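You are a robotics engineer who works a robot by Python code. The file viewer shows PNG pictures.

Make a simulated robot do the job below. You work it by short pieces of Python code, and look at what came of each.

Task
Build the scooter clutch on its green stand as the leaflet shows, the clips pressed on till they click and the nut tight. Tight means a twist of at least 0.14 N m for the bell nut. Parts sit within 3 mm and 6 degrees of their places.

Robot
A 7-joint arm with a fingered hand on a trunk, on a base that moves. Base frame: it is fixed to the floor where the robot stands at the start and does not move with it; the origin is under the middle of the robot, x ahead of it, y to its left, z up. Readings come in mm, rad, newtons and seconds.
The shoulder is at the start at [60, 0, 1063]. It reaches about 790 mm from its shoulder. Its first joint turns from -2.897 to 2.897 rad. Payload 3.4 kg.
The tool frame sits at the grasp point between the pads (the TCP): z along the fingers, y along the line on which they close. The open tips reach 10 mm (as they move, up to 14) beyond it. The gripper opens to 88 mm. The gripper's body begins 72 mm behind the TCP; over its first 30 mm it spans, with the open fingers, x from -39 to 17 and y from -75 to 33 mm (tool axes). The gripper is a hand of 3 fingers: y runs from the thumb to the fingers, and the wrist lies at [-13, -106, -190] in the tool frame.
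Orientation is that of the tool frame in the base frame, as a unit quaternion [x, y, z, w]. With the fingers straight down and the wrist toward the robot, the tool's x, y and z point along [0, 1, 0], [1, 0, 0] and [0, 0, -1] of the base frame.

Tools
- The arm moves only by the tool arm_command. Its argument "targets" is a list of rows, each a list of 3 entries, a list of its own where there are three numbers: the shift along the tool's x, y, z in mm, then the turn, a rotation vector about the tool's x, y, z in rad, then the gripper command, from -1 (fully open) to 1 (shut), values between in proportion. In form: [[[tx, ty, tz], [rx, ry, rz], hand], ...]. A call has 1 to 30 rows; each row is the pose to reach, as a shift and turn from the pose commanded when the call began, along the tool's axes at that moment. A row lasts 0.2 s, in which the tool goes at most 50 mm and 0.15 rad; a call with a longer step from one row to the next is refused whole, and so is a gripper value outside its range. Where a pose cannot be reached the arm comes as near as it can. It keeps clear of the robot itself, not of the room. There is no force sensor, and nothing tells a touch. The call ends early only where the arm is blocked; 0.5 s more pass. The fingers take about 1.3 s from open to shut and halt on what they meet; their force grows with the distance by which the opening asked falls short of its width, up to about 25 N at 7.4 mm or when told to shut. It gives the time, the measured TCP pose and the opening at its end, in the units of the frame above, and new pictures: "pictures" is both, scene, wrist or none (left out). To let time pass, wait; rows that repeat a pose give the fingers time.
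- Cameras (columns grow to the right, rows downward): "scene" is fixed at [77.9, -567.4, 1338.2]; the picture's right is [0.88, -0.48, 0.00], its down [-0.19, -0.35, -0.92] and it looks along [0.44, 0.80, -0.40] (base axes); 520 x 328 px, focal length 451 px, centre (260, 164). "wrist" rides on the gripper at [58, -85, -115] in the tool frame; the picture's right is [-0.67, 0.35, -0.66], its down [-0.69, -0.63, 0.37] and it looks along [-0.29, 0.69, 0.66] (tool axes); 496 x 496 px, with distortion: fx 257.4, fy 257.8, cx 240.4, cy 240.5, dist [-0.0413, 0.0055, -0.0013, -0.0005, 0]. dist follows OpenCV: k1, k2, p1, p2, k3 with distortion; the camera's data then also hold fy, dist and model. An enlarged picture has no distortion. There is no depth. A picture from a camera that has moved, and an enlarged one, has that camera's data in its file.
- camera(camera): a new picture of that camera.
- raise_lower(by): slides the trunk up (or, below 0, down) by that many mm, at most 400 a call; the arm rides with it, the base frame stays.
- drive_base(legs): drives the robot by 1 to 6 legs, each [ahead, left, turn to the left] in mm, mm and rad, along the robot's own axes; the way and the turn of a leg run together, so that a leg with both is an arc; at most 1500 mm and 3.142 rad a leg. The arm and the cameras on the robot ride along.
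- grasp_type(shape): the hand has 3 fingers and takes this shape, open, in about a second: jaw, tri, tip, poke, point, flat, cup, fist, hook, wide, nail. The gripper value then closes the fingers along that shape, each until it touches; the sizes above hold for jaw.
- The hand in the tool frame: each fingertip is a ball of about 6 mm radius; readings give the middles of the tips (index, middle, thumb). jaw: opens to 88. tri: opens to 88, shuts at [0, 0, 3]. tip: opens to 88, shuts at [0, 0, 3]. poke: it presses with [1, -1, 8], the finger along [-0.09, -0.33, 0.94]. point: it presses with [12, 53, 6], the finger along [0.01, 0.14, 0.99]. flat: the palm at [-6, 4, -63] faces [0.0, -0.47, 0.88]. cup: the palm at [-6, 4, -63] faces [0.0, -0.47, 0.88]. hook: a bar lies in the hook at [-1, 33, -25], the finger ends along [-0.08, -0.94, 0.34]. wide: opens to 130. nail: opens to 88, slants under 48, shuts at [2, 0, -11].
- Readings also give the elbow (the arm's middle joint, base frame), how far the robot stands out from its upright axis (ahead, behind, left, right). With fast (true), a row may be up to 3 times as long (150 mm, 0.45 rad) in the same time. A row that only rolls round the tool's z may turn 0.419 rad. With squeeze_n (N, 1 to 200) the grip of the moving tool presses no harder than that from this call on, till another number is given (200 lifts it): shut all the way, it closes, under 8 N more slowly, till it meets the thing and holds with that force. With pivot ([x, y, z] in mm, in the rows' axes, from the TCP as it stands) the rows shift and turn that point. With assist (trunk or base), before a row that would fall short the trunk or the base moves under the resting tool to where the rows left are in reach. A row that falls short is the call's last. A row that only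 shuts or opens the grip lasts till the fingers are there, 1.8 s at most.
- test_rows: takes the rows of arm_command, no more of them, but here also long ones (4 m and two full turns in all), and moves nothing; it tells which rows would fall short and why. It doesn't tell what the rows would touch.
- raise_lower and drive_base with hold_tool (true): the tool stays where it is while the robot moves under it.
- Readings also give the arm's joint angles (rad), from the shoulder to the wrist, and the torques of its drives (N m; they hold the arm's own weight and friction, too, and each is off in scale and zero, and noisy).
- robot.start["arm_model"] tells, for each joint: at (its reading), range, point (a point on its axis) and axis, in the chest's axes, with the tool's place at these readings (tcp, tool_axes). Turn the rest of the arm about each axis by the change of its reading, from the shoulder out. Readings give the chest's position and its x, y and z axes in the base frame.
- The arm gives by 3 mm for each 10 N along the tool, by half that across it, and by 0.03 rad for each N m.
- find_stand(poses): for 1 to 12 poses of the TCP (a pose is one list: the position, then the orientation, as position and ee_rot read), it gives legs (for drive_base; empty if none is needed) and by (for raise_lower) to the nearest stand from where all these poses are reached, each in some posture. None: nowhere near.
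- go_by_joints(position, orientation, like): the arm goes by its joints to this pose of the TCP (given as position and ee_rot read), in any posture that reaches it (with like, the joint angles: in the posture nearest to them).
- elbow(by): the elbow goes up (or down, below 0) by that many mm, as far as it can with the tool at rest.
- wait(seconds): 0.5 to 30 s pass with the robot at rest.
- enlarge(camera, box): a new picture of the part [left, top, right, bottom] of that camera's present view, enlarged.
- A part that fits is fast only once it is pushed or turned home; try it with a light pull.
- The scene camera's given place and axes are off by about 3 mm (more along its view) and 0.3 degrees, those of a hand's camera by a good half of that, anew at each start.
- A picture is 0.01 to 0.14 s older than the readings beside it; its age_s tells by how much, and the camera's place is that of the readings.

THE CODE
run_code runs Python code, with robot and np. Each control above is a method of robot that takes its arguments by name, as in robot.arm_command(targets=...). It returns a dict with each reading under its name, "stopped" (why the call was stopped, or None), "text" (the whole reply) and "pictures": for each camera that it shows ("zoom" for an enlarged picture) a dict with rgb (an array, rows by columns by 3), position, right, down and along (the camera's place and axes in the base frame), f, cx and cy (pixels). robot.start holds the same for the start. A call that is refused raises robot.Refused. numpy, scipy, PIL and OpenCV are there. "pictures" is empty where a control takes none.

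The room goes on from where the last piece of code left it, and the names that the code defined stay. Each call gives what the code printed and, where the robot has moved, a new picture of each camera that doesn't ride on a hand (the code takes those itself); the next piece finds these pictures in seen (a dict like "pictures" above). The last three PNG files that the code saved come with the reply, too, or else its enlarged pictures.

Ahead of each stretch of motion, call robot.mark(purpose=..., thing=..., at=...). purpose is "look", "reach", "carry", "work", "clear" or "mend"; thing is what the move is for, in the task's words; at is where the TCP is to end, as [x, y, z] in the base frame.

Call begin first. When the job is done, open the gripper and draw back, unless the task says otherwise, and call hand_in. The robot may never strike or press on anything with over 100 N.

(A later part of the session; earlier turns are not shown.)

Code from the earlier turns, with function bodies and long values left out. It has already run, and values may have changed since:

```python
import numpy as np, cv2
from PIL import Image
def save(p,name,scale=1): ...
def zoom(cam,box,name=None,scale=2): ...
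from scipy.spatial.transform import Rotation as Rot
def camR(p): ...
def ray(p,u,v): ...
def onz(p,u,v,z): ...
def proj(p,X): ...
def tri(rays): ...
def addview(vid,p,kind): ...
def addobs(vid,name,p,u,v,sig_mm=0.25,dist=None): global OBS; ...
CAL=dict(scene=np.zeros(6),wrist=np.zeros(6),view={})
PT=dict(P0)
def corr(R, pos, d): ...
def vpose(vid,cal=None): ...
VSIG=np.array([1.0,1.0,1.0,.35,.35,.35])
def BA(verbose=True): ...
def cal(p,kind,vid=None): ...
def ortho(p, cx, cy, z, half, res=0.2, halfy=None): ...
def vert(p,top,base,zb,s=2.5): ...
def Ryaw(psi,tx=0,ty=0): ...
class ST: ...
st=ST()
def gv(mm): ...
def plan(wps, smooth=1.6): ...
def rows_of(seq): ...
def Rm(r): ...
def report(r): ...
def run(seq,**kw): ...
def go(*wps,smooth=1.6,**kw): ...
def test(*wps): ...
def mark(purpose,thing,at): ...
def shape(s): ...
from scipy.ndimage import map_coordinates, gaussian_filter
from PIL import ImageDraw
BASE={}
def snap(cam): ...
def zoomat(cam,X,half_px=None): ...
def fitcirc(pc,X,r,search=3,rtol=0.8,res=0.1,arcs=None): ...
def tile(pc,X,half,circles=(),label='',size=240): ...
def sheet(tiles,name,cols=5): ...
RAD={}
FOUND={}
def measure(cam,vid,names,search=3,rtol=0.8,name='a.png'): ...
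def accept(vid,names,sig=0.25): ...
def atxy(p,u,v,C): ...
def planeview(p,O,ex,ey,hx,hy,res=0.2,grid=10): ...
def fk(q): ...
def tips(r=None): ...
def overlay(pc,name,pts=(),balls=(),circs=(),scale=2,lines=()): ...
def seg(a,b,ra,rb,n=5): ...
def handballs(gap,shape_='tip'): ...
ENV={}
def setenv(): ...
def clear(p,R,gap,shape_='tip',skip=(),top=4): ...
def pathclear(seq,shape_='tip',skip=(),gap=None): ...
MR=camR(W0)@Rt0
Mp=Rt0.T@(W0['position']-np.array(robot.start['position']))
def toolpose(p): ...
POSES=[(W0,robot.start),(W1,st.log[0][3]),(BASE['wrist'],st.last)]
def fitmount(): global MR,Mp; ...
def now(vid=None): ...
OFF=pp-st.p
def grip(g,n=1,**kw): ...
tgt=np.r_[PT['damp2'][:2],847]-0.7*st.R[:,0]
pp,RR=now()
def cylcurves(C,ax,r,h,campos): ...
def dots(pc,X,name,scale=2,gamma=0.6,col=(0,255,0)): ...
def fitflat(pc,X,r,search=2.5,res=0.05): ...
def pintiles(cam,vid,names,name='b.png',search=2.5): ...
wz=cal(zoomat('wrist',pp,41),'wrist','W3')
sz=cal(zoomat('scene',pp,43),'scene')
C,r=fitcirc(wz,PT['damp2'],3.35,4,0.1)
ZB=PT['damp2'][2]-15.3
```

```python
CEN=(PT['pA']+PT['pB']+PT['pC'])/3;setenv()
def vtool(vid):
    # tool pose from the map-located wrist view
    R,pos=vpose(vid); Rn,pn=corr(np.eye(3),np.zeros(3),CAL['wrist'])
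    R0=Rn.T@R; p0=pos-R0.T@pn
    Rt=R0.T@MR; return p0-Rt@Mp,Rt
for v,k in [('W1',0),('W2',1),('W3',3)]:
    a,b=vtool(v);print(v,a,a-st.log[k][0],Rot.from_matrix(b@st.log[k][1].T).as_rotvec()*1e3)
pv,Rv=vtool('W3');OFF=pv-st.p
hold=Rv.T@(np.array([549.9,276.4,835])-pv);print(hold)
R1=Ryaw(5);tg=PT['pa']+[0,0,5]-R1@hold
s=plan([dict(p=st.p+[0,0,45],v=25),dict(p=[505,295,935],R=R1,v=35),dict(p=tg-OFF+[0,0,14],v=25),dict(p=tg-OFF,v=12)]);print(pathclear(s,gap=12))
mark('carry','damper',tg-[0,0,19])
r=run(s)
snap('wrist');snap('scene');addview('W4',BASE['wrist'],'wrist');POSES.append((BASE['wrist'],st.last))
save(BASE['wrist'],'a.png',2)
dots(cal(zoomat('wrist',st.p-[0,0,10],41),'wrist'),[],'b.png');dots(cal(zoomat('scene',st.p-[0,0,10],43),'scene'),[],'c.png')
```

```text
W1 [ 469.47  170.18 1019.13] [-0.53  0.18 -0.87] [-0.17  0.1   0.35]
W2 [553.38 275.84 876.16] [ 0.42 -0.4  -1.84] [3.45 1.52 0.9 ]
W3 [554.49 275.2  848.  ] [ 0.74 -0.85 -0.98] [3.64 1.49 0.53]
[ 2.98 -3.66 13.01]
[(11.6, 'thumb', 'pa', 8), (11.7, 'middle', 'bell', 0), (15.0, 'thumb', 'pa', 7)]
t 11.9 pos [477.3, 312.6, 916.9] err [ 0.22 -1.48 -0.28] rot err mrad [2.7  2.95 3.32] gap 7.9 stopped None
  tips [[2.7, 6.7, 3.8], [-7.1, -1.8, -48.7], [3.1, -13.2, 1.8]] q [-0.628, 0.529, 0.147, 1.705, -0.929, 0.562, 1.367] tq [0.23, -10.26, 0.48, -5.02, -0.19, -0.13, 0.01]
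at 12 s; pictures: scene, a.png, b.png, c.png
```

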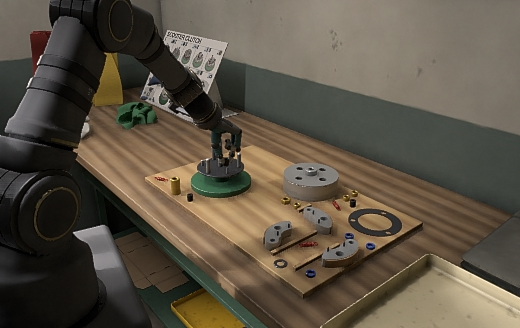

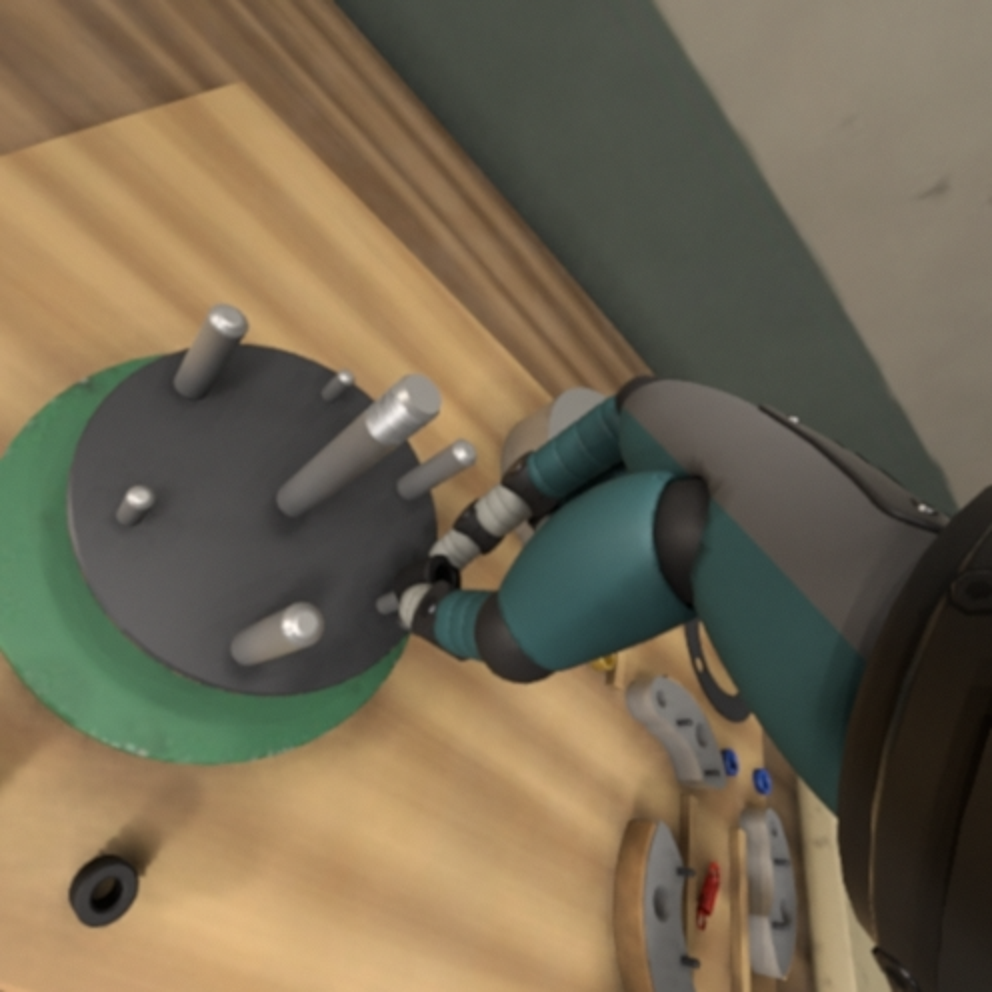

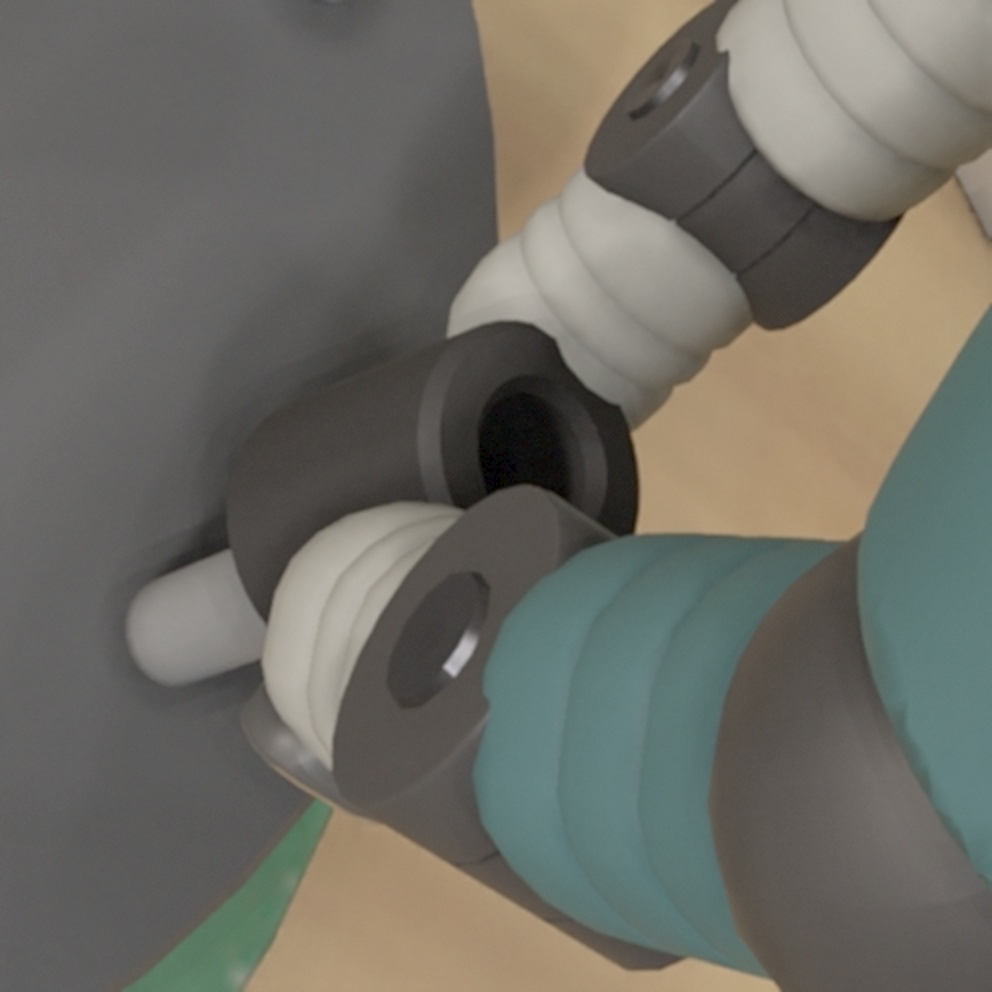

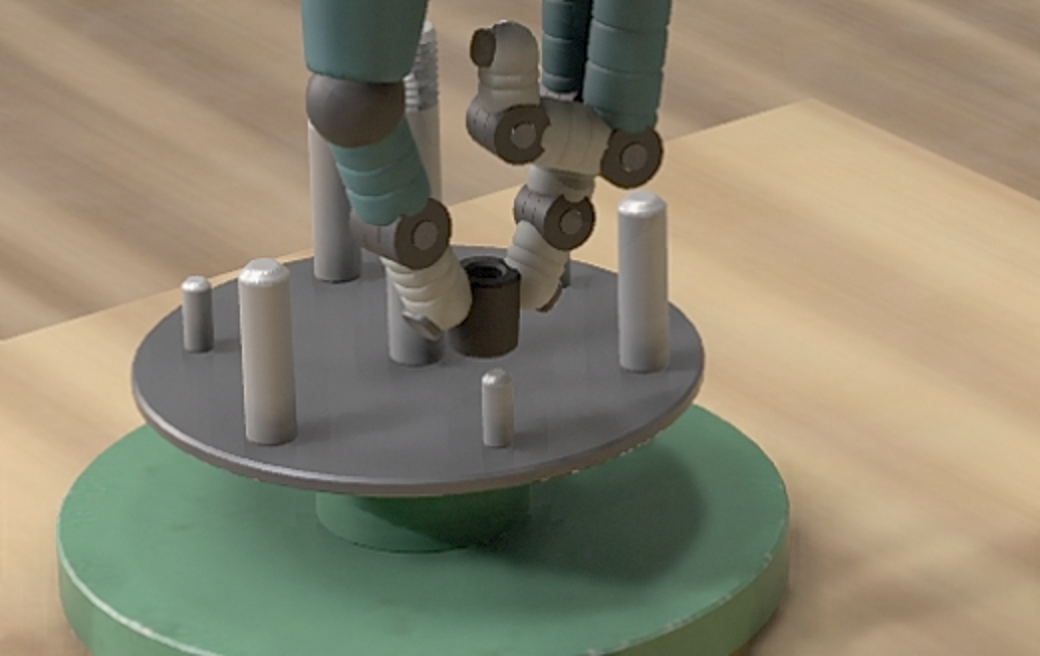

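```python
from scipy.optimize import minimize
LF1=zoom('scene',[178,42,228,78],'c.png',2.5)
T=pintiles('wrist','W4',['pA','pB','pC','pb','pc'],name=None)
accept('W4',['pA','pB','pC','pb','pc'],0.1)
BA(False);CEN=(PT['pA']+PT['pB']+PT['pC'])/3
def revcurves(model,C,ax,campos):
    ax=np.array(ax,float);ax/=np.linalg.norm(ax);e1=np.cross(ax,C-campos);e1/=np.linalg.norm(e1);e2=np.cross(ax,e1)
    if e2@(campos-C)<0:e2=-e2
    Ps=[];Ts=[]
    for m in model:
        if m[0]=='c':
            _,r,h,side=m;a,b={'all':(0,360),'near':(10,170),'far':(190,350)}[side]
            t=np.radians(np.linspace(a,b,max(8,int(np.radians(b-a)*min(r,12)/0.6))))[:,None]
            Ps.append(C+ax*h+r*(np.cos(t)*e1+np.sin(t)*e2));Ts.append(-np.sin(t)*e1+np.cos(t)*e2)
        else:
            _,r,h0,h1=m;s=np.linspace(h0,h1,max(3,int((h1-h0)/0.6)))[:,None]
            dd=campos-C;dd=np.linalg.norm(dd-ax*(dd@ax));k=r/dd
            for sg in(1,-1): Ps.append(C+r*(sg*np.sqrt(1-k*k)*e1+k*e2)+s*ax);Ts.append(np.repeat(ax[None],len(s),0))
    return np.concatenate(Ps),np.concatenate(Ts)
def gradims(pc,sig):
    g=np.log(gaussian_filter(pc['rgb'].astype(float),(sig,sig,0))+15);gy,gx=np.gradient(g,axis=(0,1));return gx.astype(np.float32)*sig,gy.astype(np.float32)*sig
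def edgescore(pc,G,X,Tn):
    uv=proj(pc,X);t=proj(pc,X+0.05*Tn)-uv;t/=np.linalg.norm(t,axis=1)[:,None]+1e-9
    co=[uv[:,1]-.5,uv[:,0]-.5];nn=0;tt=0
    for k in range(3):
        a=map_coordinates(G[0][...,k],co,order=1);b=map_coordinates(G[1][...,k],co,order=1)
        nn=nn+(a*t[:,1]-b*t[:,0])**2;tt=tt+(a*t[:,0]+b*t[:,1])**2
    return np.minimum(np.maximum(np.sqrt(nn)-1.5*np.sqrt(tt),0),0.25)**0.5
def fitmodel(pcs,curvefn,x0,steps,sigs=(0.8,0.4,0.15),prior=None,starts=6):
    x0=np.array(x0,float);steps=np.array(steps,float);rng=np.random.default_rng(0);cands=[x0]+[x0+steps*rng.normal(size=len(x0)) for _ in range(starts)]
    for si,sg in enumerate(sigs):
        Gs=[]
        for pc in pcs:
            X,_=curvefn(x0,pc['position']);pxmm=pc['f']/((X.mean(0)-pc['position'])@pc['along']);Gs.append(gradims(pc,max(0.9,sg*pxmm)))
        def f(z):
            x=z*steps;s=0
            for pc,G in zip(pcs,Gs): s+=edgescore(pc,G,*curvefn(x,pc['position'])).mean()
            return -s/len(pcs)+(0 if prior is None else 0.002*(((x-x0)/prior)**2).sum())
        res=[]
        for c in cands:
            z=c/steps;sim=np.vstack([z,z+np.eye(len(z))*sg*0.9]);o=minimize(f,z,method='Nelder-Mead',options=dict(initial_simplex=sim,xatol=0.02,fatol=1e-4,maxfev=500));res.append((o.fun,o.x*steps))
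        res.sort(key=lambda a:a[0]);cands=[a[1] for a in res[:3]]
    return res[0][1],-res[0][0]
def axis_of(x): return np.array([np.tan(np.radians(x[3])),np.tan(np.radians(x[4])),1.])
def fitrev(model,C0,vid,cams=('wrist','scene'),hmid=8,tilt0=(0,0),names=('a.png','b.png'),prior=(3,3,3,6,6),half=(41,43)):
    pcs=[cal(zoomat(c,np.array(C0)+[0,0,hmid],half[c=='scene']),c,vid if c=='wrist' else None) for c in cams]
    fn=lambda x,cp:revcurves(model,x[:3],axis_of(x),cp)
    x,s=fitmodel(pcs,fn,list(C0)+list(tilt0),[1,1,1,4,4],prior=np.array(prior))
    ims=[]
    for pc in pcs:
        X=fn(x,pc['position'])[0];uv=proj(pc,X);sc_=float(np.clip(420/np.ptp(uv,axis=0).max(),1,8));im=dots(pc,X[::2],None,scale=sc_);c=(uv.min(0)+uv.max(0))/2*sc_
        ims.append(im.crop([int(c[0]-320),int(c[1]-320),int(c[0]+320),int(c[1]+320)]))
    sheet(ims,names[0]);print('fit bottom',x[:3],'tilt deg (top toward +x,+y)',x[3:],'score %.3f'%s);return x
DAMP=[('c',6.9,15.3,'far'),('c',6.9,0.7,'near'),('s',6.9,0.7,15.3),('c',3.35,15.3,'far'),('c',4.1,16,'near')]
pv,Rv=vtool('W4');print(pv-st.p)
x=fitrev(DAMP,pv+Rv@hold,'W4');print(PT['pa'],x[:3]-PT['pa']);sheet(T,'b.png',4)
```

```text
[-1.07  0.06  0.25]
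fit bottom [471.63 319.48 903.52] tilt deg (top toward +x,+y) [ 4.1 -3.7] score 0.263
[473.68 316.36 897.98] [-2.05  3.12  5.54]
at 12 s; pictures: c.png, a.png, b.png
```

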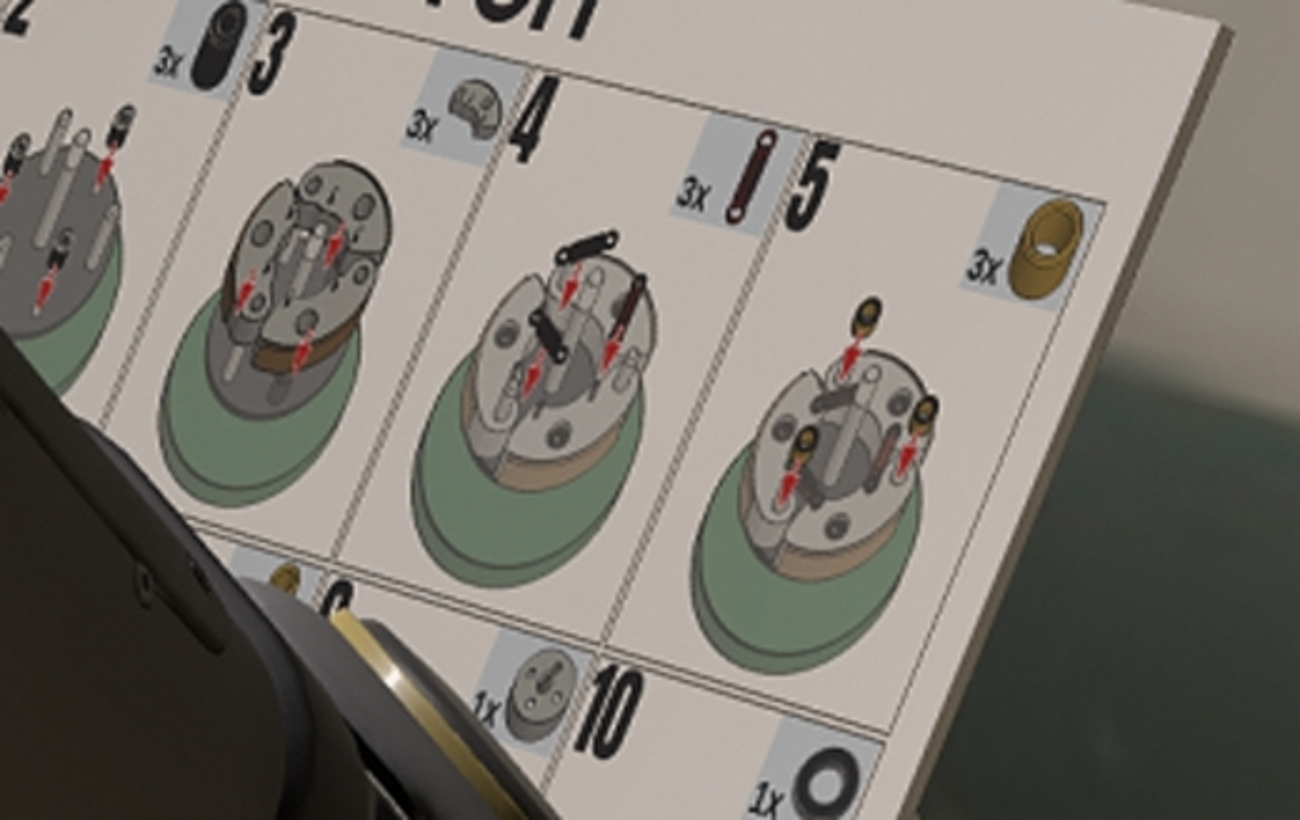

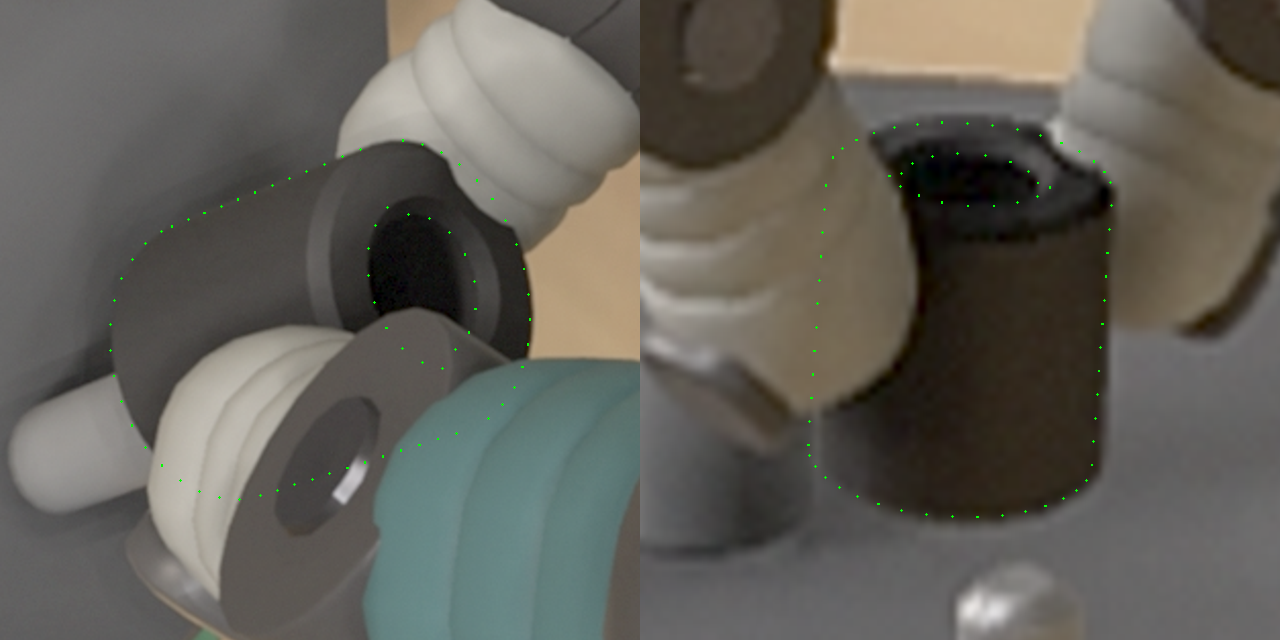

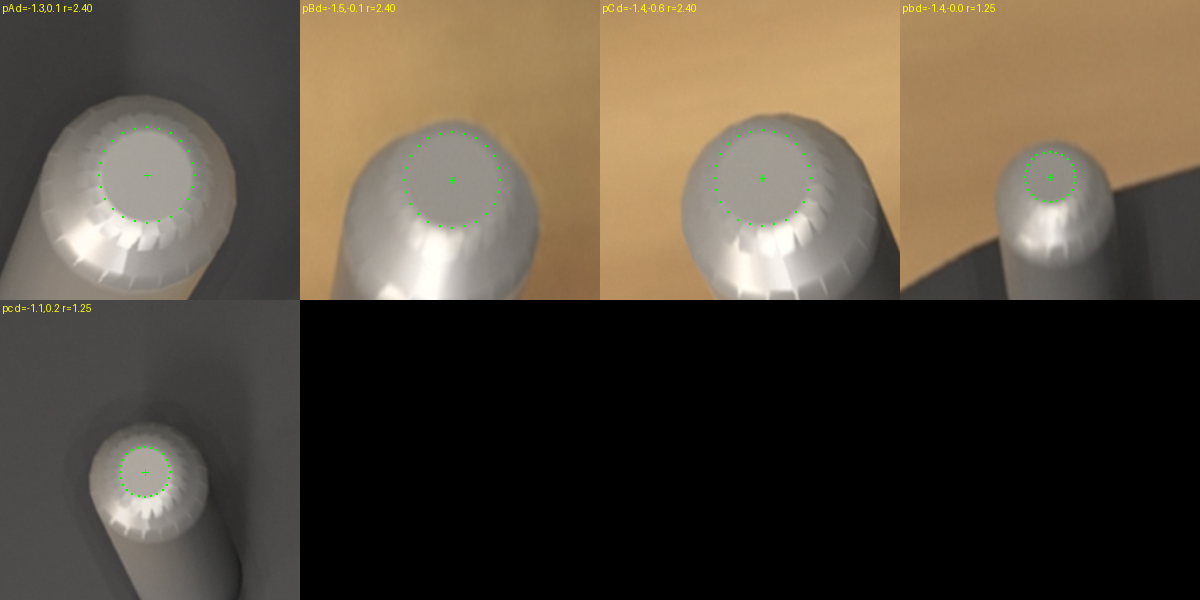

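```python
setenv();ZP=PT['pa'][2]-14;print(ZP,CEN)
def upright(ax):
    ax=ax/np.linalg.norm(ax);v=np.cross(ax,[0,0,1]);s=np.linalg.norm(v)
    return Rot.from_rotvec(v/(s+1e-12)*np.arcsin(s)).as_matrix()
def aim(B,Q,Bt): return np.array(Bt)+Q@(st.p-B),Q@st.R
Q=upright(axis_of(x));p1,R1=aim(x[:3],Q,PT['pa']+[0,0,2.5]);p2=p1-[0,0,2.5+13.6]
print(clear(p2,R1,26,skip=('pa','plate')))
r=go(dict(p=p1,R=R1,n=2),dict(p=p1-[0,0,6],v=4),dict(p=p2,v=6),smooth=1)
snap('wrist');snap('scene');addview('W5',BASE['wrist'],'wrist');POSES.append((BASE['wrist'],st.last))
T=pintiles('wrist','W5',['pA','pB','pC','pb','pc'],name=None);accept('W5',['pA','pB','pC','pb','pc'],0.1);BA(False)
x=fitrev(DAMP,np.r_[PT['pa'][:2],ZP+.5],'W5');print(x[:3]-PT['pa']);sheet(T,'b.png',5)
```

```text
883.9755257554224 [476.8  361.48 919.61]
[(6.3, 'index', 'pB'), (18.0, 'thumb', 'pA'), (22.0, 'middle', 'pB'), (25.9, 'palm', 'shaft')]
t 13.9 pos [477.1, 310.6, 899.0] err [-1.03 -1.26  0.29] rot err mrad [2.36 0.9  2.03] gap 8.3 stopped None
  tips [[0.8, 6.1, 3.6], [-7.1, -1.8, -48.7], [8.5, -12.5, 2.3]] q [-0.74, 0.571, 0.051, 1.73, -1.101, 0.565, 1.546] tq [0.52, -10.66, 0.36, -5.12, -0.23, -0.1, 0.06]
fit bottom [474.53 317.56 884.92] tilt deg (top toward +x,+y) [-6.39  2.18] score 0.208
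[  0.99   1.29 -13.12]
at 14 s; pictures: scene, a.png, b.png
```

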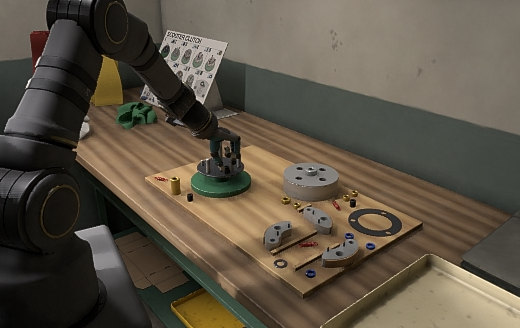

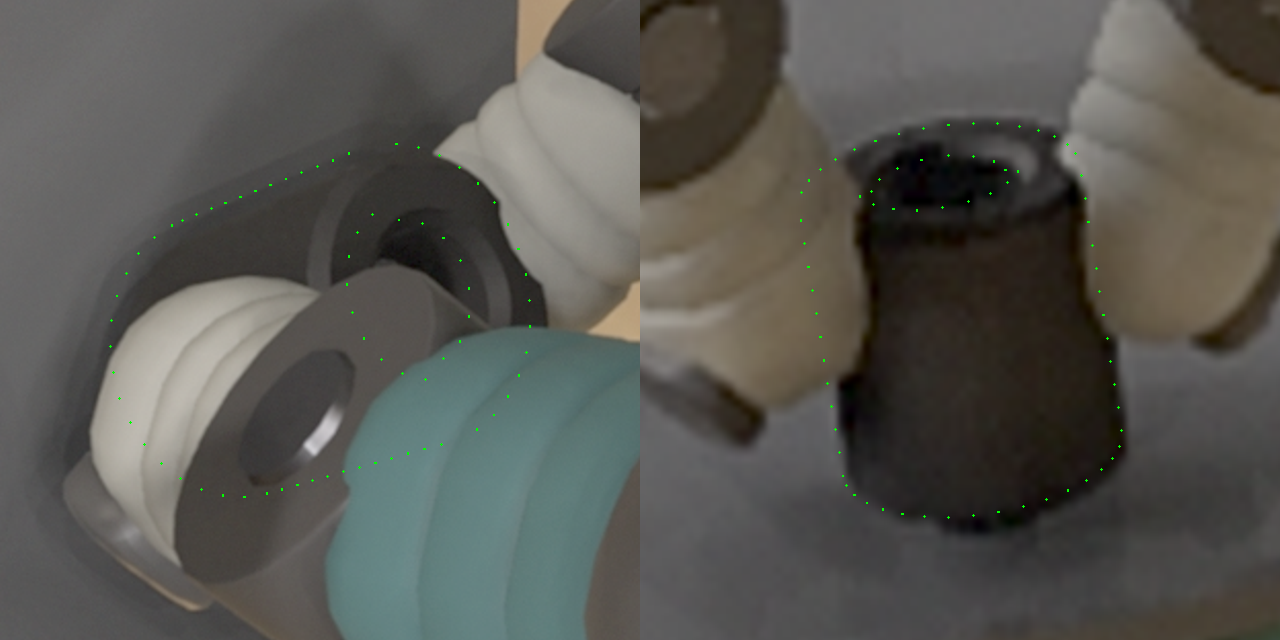

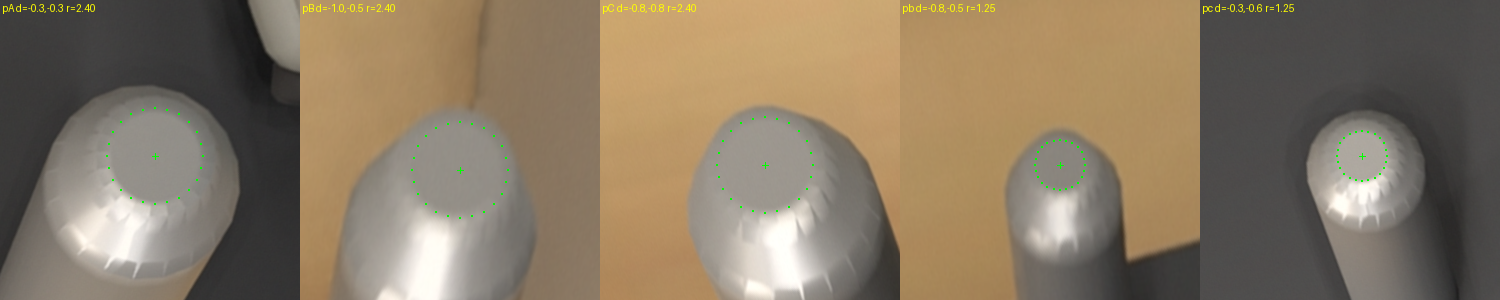

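```python
mark('clear','damper',st.p+[0,0,50])
grip(gv(25))
s=plan([dict(p=st.p+[0,-2,40],v=22),dict(p=[410,312,950],R=Ryaw(30),v=35),dict(p=np.r_[PT['damp1'][:2],925],R=Ryaw(40),g=gv(40))]);print(pathclear(s,skip=('pa','plate')))
for psi in [0,20,40,60,80,100]: print(psi,clear(np.r_[PT['damp1'][:2],846],Ryaw(psi),36,'jaw',top=2),clear(np.r_[PT['damp1'][:2],925],Ryaw(psi),88,'jaw',top=2))
for n in ['pb','pc']:
    for psi in range(-45,121,10): print(n,psi,clear(np.r_[PT[n][:2],ZP+13]+2*Ryaw(psi)[:,0],Ryaw(psi),23,'jaw',skip=(n,'plate'),top=2))
snap('scene');dots(cal(zoomat('scene',st.p-[0,0,10],43),'scene'),[],'c.png')
```

```text
t 15.5 pos [477.5, 311.0, 899.0] err [-0.63 -0.86  0.29] rot err mrad [ 3.83 -0.45  2.12] gap 27.3 stopped None
  tips [[-0.3, 16.6, 2.3], [-7.1, -4.3, -41.7], [0.3, -18.8, 2.6]] q [-0.74, 0.572, 0.052, 1.728, -1.101, 0.565, 1.545] tq [0.05, -10.98, 0.21, -4.66, -0.21, 0.0, 0.05]
[(9.6, 'index', 'pB', 0), (17.1, 'index', 'pB', 1), (21.0, 'index', 'pA', 6)]
0 [(-0.5, 'index', 'green'), (6.1, 'middle', 'green')] [(6.7, 'index', 'pA'), (19.8, 'middle', 'pA')]
20 [(-1.0, 'index', 'green'), (0.1, 'middle', 'green')] [(1.0, 'index', 'pA'), (3.5, 'middle', 'pA')]
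40 [(-1.9, 'middle', 'green'), (2.1, 'index', 'green')] [(2.7, 'middle', 'pA'), (15.2, 'index', 'pA')]
60 [(-0.5, 'middle', 'green'), (8.6, 'middle', 'plate')] [(18.7, 'middle', 'pA'), (32.5, 'index', 'pA')]
80 [(4.8, 'middle', 'green'), (5.3, 'index', 'sleeve')] [(36.1, 'middle', 'pA'), (39.0, 'middle', 'plate')]
100 [(0.6, 'index', 'sleeve'), (8.5, 'middle', 'sleeve')] [(43.7, 'index', 'sleeve'), (44.0, 'middle', 'sleeve')]
pb -45 [(6.1, 'thumb', 'pC'), (10.2, 'middle', 'pB')]
pb -35 [(4.0, 'thumb', 'pC'), (15.3, 'middle', 'pB')]
pb -25 [(4.1, 'thumb', 'pC'), (19.5, 'palm', 'shaft')]
pb -15 [(6.5, 'thumb', 'pC'), (14.2, 'thumb', 'shaft')]
pb -5 [(8.6, 'thumb', 'shaft'), (10.3, 'thumb', 'pC')]
pb 5 [(3.1, 'thumb', 'shaft'), (14.9, 'thumb', 'pC')]
pb 15 [(-2.1, 'thumb', 'shaft'), (19.9, 'thumb', 'pC')]
pb 25 [(-5.9, 'thumb', 'shaft'), (23.0, 'palm', 'shaft')]
pb 35 [(-5.6, 'thumb', 'shaft'), (22.3, 'palm', 'shaft')]
pb 45 [(-1.6, 'thumb', 'shaft'), (19.6, 'thumb', 'pB')]
pb 55 [(3.3, 'thumb', 'shaft'), (14.5, 'thumb', 'pB')]
pb 65 [(8.8, 'thumb', 'shaft'), (9.8, 'thumb', 'pB')]
pb 75 [(5.7, 'thumb', 'pB'), (14.5, 'thumb', 'shaft')]
pb 85 [(3.1, 'thumb', 'pB'), (20.2, 'thumb', 'shaft')]
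pb 95 [(2.6, 'thumb', 'pB'), (15.7, 'index', 'pC')]
pb 105 [(4.6, 'thumb', 'pB'), (10.9, 'index', 'pC')]
pb 115 [(6.8, 'index', 'pC'), (8.2, 'thumb', 'pB')]
pc -45 [(1.3, 'index', 'shaft'), (9.9, 'palm', 'shaft')]
pc -35 [(3.1, 'index', 'shaft'), (5.5, 'middle', 'shaft')]
pc -25 [(1.9, 'middle', 'shaft'), (6.8, 'index', 'shaft')]
pc -15 [(0.4, 'middle', 'shaft'), (8.6, 'palm', 'shaft')]
pc -5 [(1.7, 'middle', 'shaft'), (6.8, 'index', 'pC')]
pc 5 [(3.6, 'index', 'pC'), (5.1, 'middle', 'shaft')]
pc 15 [(2.5, 'index', 'pC'), (8.7, 'middle', 'shaft')]
pc 25 [(3.9, 'index', 'pC'), (7.3, 'middle', 'pC')]
pc 35 [(3.6, 'middle', 'pC'), (7.3, 'index', 'pC')]
pc 45 [(1.7, 'middle', 'pC'), (11.8, 'index', 'pC')]
pc 55 [(2.6, 'middle', 'pC'), (14.6, 'thumb', 'pA')]
pc 65 [(5.8, 'middle', 'pC'), (10.0, 'thumb', 'pA')]
pc 75 [(6.3, 'thumb', 'pA'), (10.3, 'middle', 'pC')]
pc 85 [(4.1, 'thumb', 'pA'), (15.4, 'middle', 'pC')]
pc 95 [(4.2, 'thumb', 'pA'), (19.6, 'palm', 'shaft')]
pc 105 [(6.5, 'thumb', 'pA'), (14.4, 'thumb', 'shaft')]
pc 115 [(8.7, 'thumb', 'shaft'), (10.3, 'thumb', 'pA')]
at 15 s; pictures: scene, c.png
```

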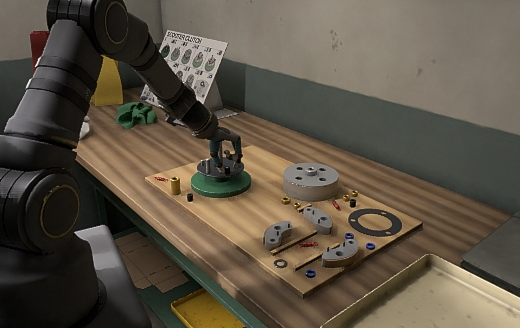

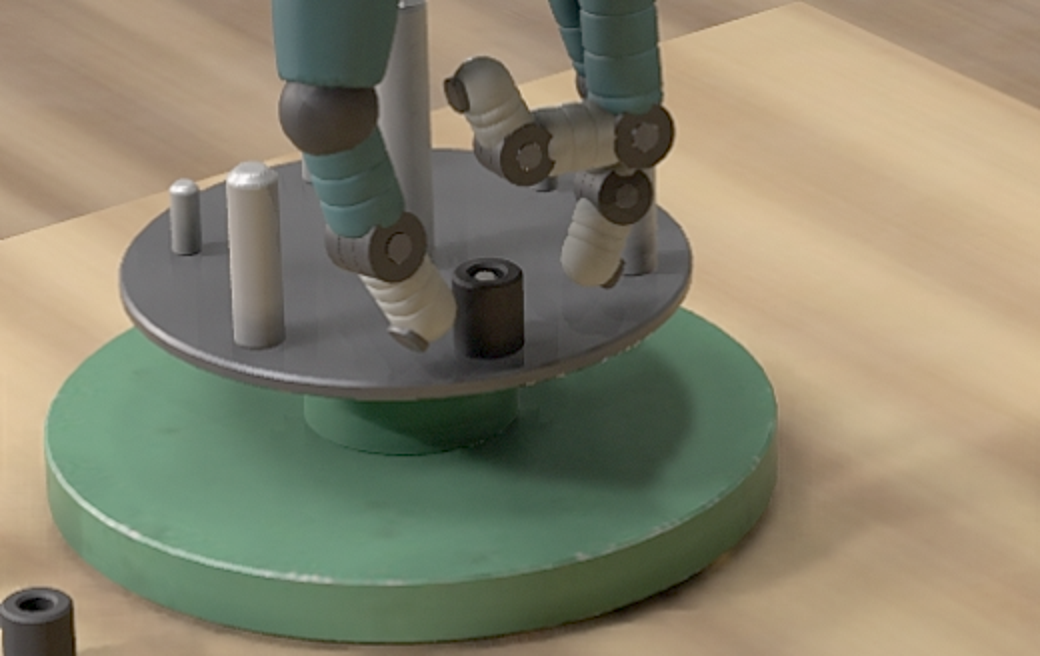

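```python
R1=Ryaw(85)
wp=[dict(p=st.p+[0,-2,40],v=22),dict(p=[420,312,950],R=Ryaw(45),v=35),dict(p=np.r_[PT['damp1'][:2],910],R=R1,g=gv(40))]
s=plan(wp);print(pathclear(s,skip=('pa','plate')),clear(s[-1][0],R1,88,'jaw'))
test(*wp,dict(p=np.r_[PT['damp1'][:2],846]))
mark('reach','damper',np.r_[PT['damp1'][:2],846])
r=run(s);shape('jaw')
VN=[5]
def look(names=(),pins=('pA','pB','pC'),show='a.png',search=2.5):
    VN[0]+=1;vid='W%d'%VN[0];snap('wrist');snap('scene');addview(vid,BASE['wrist'],'wrist');POSES.append((BASE['wrist'],st.last));st.vid=vid
    T=pintiles('wrist',vid,pins,name=None,search=search) if pins else []
    T=[t.resize((240,240)) for t in T]
    b=BASE['wrist']
    for n in names:
        u,v=proj(cal(b,'wrist',vid),PT[n])
        if not(4<u<492 and 4<v<492): continue
        p=zoomat('wrist',PT[n]);pc=cal(p,'wrist',vid);C,r=fitcirc(pc,PT[n],RAD[n],search,0.25)
        FOUND[vid,n]=(p,proj(pc,C),C,r);T.append(tile(pc,C,RAD[n]+6,[(C,r,(0,255,0))],'%s d=%.1f,%.1f r=%.2f'%(n,*(C-PT[n])[:2],r)))
    if T and show: sheet(T,show)
    print(vid,{k[1]:np.round((v[2]-PT[k[1]])[:2],1).tolist() for k,v in FOUND.items() if k[0]==vid});return vid
look(['damp1'],['pA','pB','pC','pb','pc'])
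save(BASE['wrist'],'b.png',2)
```

```text
[(9.9, 'index', 'pB', 0), (15.8, 'index', 'pA', 9), (17.1, 'index', 'pA', 8)] [(29.0, 'index', 'sleeve'), (30.2, 'middle', 'plate'), (33.3, 'middle', 'sleeve'), (37.9, 'middle', 'pA')]
every row is in reach
fingertips at the last pose, as now bent (base frame): [[381.0, 336.0, 843.0], [386.0, 313.0, 887.0], [378.0, 299.0, 844.0]]
t 18.8 pos [380.1, 318.1, 909.5] err [ 1.06 -1.07 -0.5 ] rot err mrad [ 1.91 -2.09  1.23] gap 39.5 stopped None
  tips [[0.0, 25.4, 2.9], [-6.9, -3.3, -39.7], [-0.3, -26.0, 2.1]] q [0.379, 0.827, 1.197, 1.915, -0.527, 0.466, -0.557] tq [0.18, -7.52, 4.82, -3.37, 0.07, -0.32, 0.03]
t 19.7 pos [379.9, 318.1, 909.5] err [ 0.86 -1.07 -0.5 ] rot err mrad [ 1.91 -2.09  1.23] gap 79.9 stopped None
  tips [[4.3, 48.2, 2.1], [-8.9, 44.1, 3.7], [-0.8, -48.9, 1.1]] q [0.379, 0.827, 1.197, 1.915, -0.527, 0.466, -0.557] tq [0.19, -7.92, 4.69, -3.24, 0.14, -0.35, 0.06]
W6 {'pA': [-1.3, 2.1], 'pB': [1.5, -1.9], 'pC': [-2.1, 2.2], 'pb': [1.3, -2.2], 'pc': [-1.5, 2.5], 'damp1': [-0.6, -2.8]}
at 21 s; pictures: scene, a.png, b.png
```

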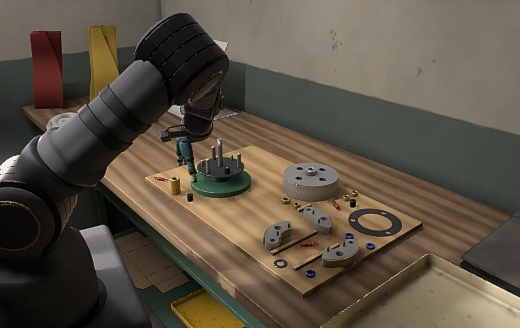

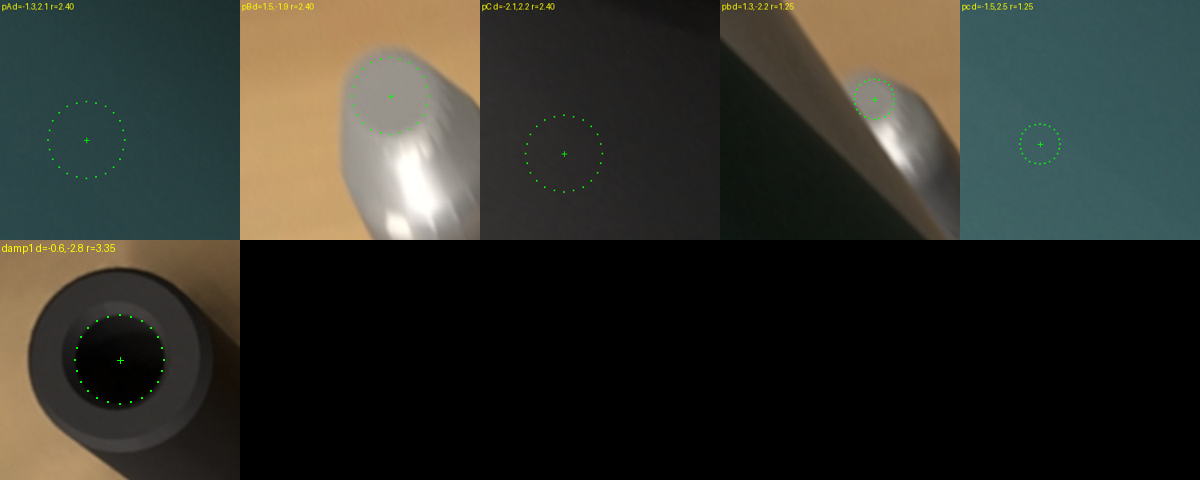

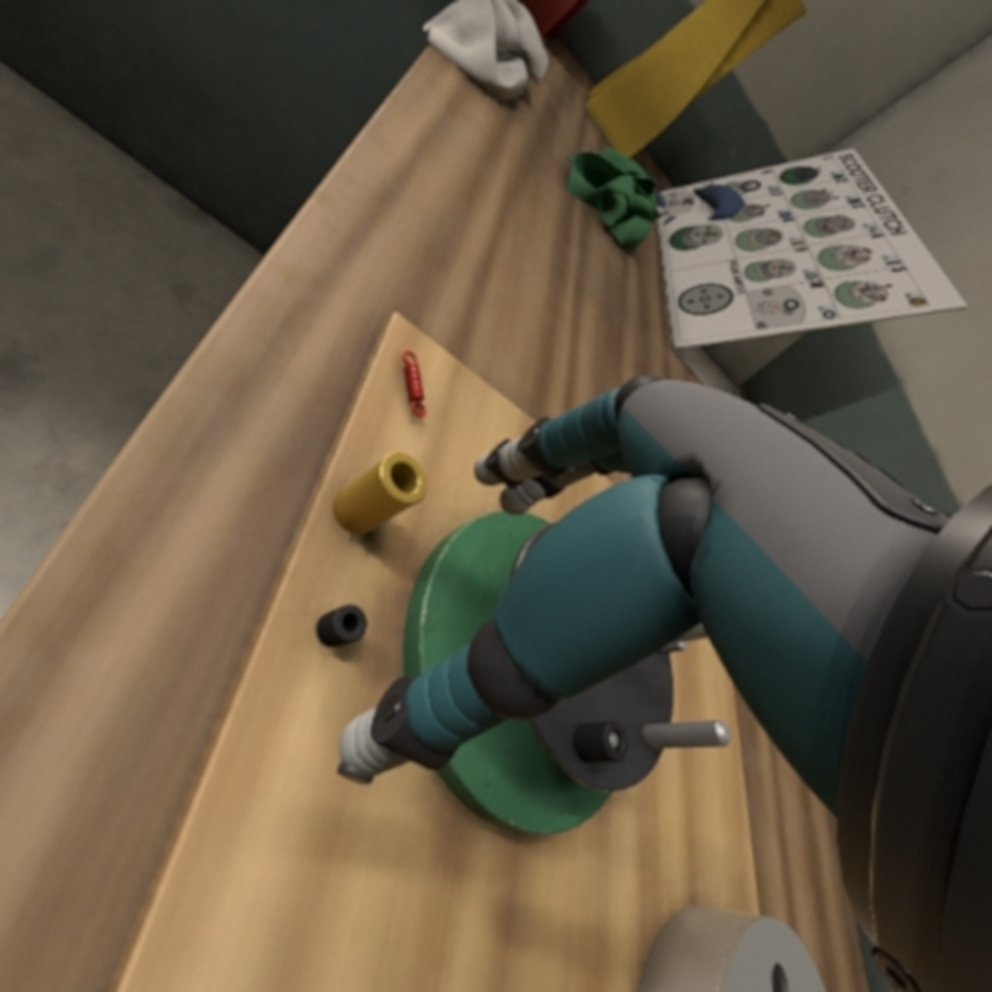

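```python
accept('W6',['pB','pb','damp1'],0.12)
PT['sleeve']=np.array([362.6,370.5,871.3]);RAD['sleeve']=6.4
measure('wrist','W6',['sleeve','bellh1','bellh3','pa'],search=4,rtol=0.4,name='a.png')
measure('scene','S',['sleeve'],search=3,rtol=0.4,name='b.png')
LW=[zoom('wrist',b) for b in ([325,70,490,235],[320,95,402,177],[385,70,467,152],[400,100,482,182])]
ims=[Image.fromarray(p['rgb']).rotate(83,Image.BICUBIC).resize((744,744),Image.BICUBIC) for p in LW]
sheet(ims,'c.png',2)
```

```text
at 27 s; pictures: a.png, b.png, c.png
```

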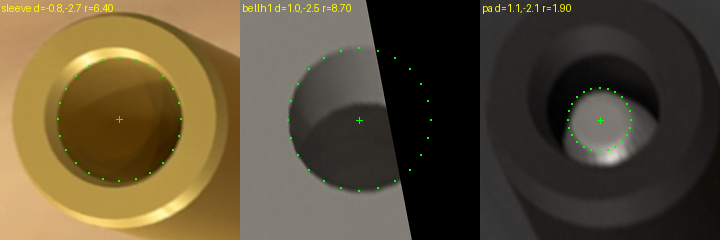

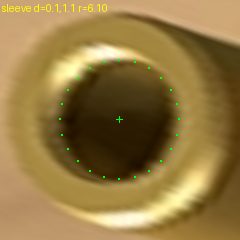

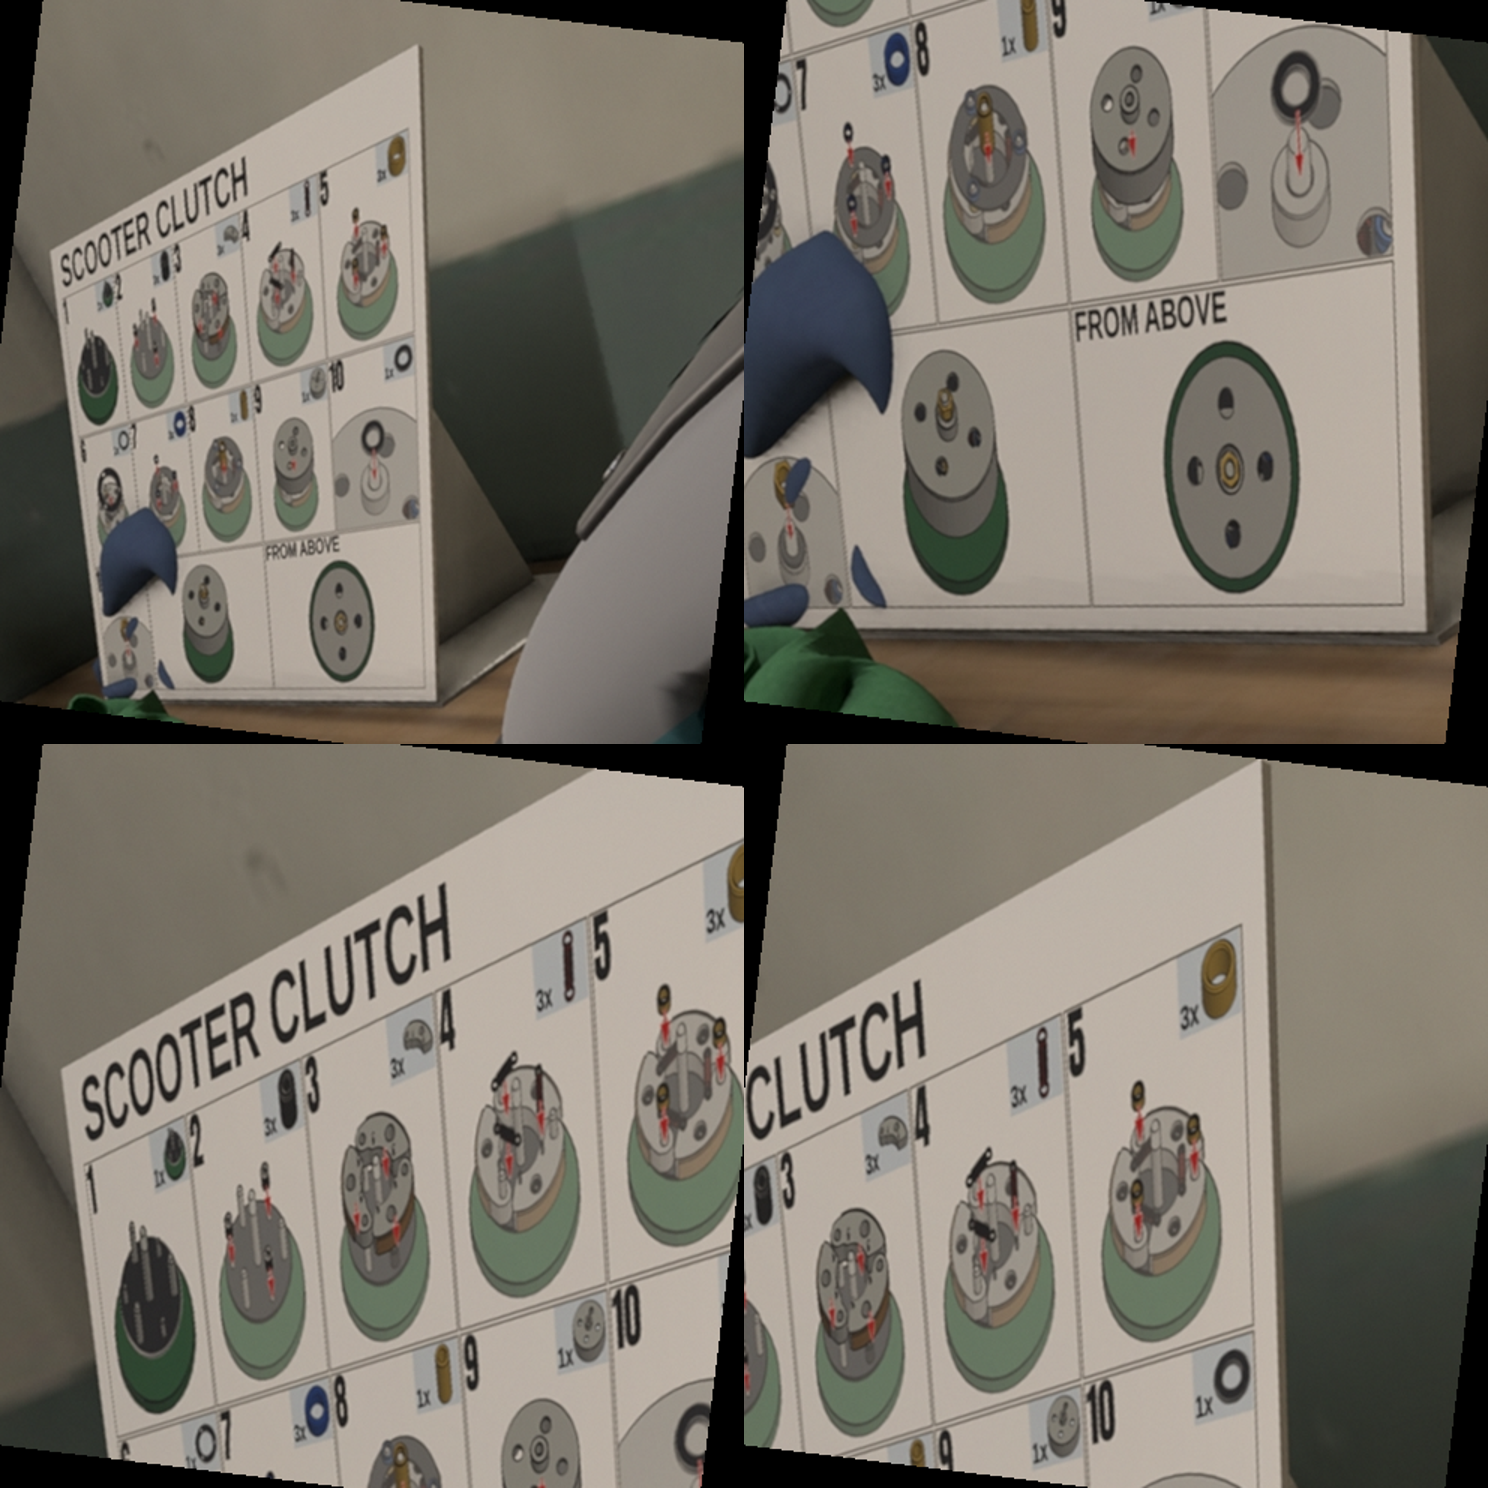

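```python
accept('W6',['sleeve','bellh1','pa'],0.15);accept('S',['sleeve'],0.25);fitmount();BA()
def upd(show=True):
    global CEN,ZP,OFF,pv,Rv
    CEN=(PT['pA']+PT['pB']+PT['pC'])/3;ZP=PT['pa'][2]-14;setenv()
    pv,Rv=vtool(st.vid);OFF=pv-st.p
    if show: print('OFF',OFF,'rot',Rot.from_matrix(Rv@st.R.T).as_rotvec()*1e3,'CEN',CEN)
upd()
for v,k in [('W1',0),('W2',1),('W3',3),('W4',4),('W5',5)]:
    a,b=vtool(v);print(v,a,a-st.log[k][0],Rot.from_matrix(b@st.log[k][1].T).as_rotvec()*1e3)
print(PT['damp1'],PT['sleeve'])
ENV['sleeve']=(PT['sleeve'][:2],11.5,873)
```

```text
[  58.32  -85.24 -114.96] [0.82 1.14 0.45]
S 43 rms 0.12 []
W0 33 rms 0.15 []
W1 20 rms 0.07 []
W2 11 rms 0.08 []
W3 8 rms 0.04 []
W4 5 rms 0.03 []
W5 5 rms 0.08 []
W6 6 rms 0.11 []
scene [-6.95 -0.47 -3.29  1.53  0.61 -1.87] wrist [ 1.56  1.44 -0.97  1.01 -0.27  2.  ]
W0 [ 0.48  1.21 -0.96  0.    0.09 -0.16]
W1 [ 0.3  -0.64 -0.55 -0.35  0.15  0.16]
W2 [-0.07  0.09 -0.03 -0.23 -0.34  0.04]
W3 [-1.11 -0.63  2.61  0.24  0.98 -0.72]
W4 [ 0.12  0.35 -0.06  0.58 -0.38  0.32]
W5 [ 0.33  0.12 -0.05  0.21 -0.42 -0.25]
W6 [ 0.11 -0.19 -0.4  -0.27 -0.    0.77]
sd [0.92 1.21 0.86 1.22 1.53 1.53 1.25 0.92 1.1  1.07 0.73 1.09] [0.74 0.72 1.55]
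OFF [ 0.04 -0.68 -0.3 ] rot [ 1.08 -0.88  1.47] CEN [477.76 359.93 919.55]
W1 [ 469.54  169.95 1018.93] [-0.46 -0.05 -1.07] [-0.55 -0.61  0.63]
W2 [553.41 275.17 875.95] [ 0.45 -1.07 -2.05] [3.27 0.85 1.06]
W3 [554.53 274.55 847.85] [ 0.78 -1.49 -1.12] [3.72 0.91 0.59]
W4 [476.35 313.52 917.4 ] [-0.72 -0.55  0.22] [2.73 3.43 1.48]
W5 [477.96 310.36 898.79] [-0.17 -1.5   0.09] [2.58 1.72 2.96]
[379.85 317.51 848.26] [362.75 367.29 872.41]
at 27 s; pictures: none, as the robot has not moved
```

```python
tgt=np.r_[PT['damp1'][:2],846.3]+2*st.R[:,0]
wp=[dict(p=tgt-OFF+[0,0,30],g=gv(29),n=6),dict(p=tgt-OFF,v=8)]
s=plan(wp);print(pathclear(s,'jaw'))
run(s)
r=grip(1,squeeze_n=8)
look([],['pB'],show=None)
dots(cal(zoomat('wrist',st.p-[0,0,4],41),'wrist'),[],'b.png');dots(cal(zoomat('scene',st.p-[0,0,4],43),'scene'),[],'c.png')
```

```text
[(2.3, 'index', 'sleeve', 11), (2.4, 'index', 'sleeve', 10), (4.2, 'index', 'sleeve', 9)]
t 31.7 pos [377.6, 317.5, 846.3] err [-0.22 -0.86 -0.3 ] rot err mrad [ 1.91 -2.09  1.23] gap 28.4 stopped None
  tips [[5.5, 20.3, 3.1], [-10.0, 21.0, 3.5], [0.3, -20.6, 2.4]] q [0.276, 0.918, 1.028, 1.927, -0.599, 0.318, -0.564] tq [-0.27, -8.45, 4.43, -2.62, 0.08, -0.43, 0.1]
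t 33.4 pos [378.0, 316.2, 846.5] err [ 0.18 -2.16 -0.1 ] rot err mrad [ 1.91 -2.09  1.23] gap 4.5 stopped None
  tips [[6.4, 6.1, 4.0], [-8.6, 8.0, 4.4], [1.6, -12.7, 1.8]] q [0.278, 0.918, 1.028, 1.927, -0.599, 0.319, -0.564] tq [0.03, -8.89, 4.71, -2.85, 0.09, -0.34, 0.08]
W7 {'pB': [-2.5, 2.4]}
at 33 s; pictures: scene, b.png, c.png
```

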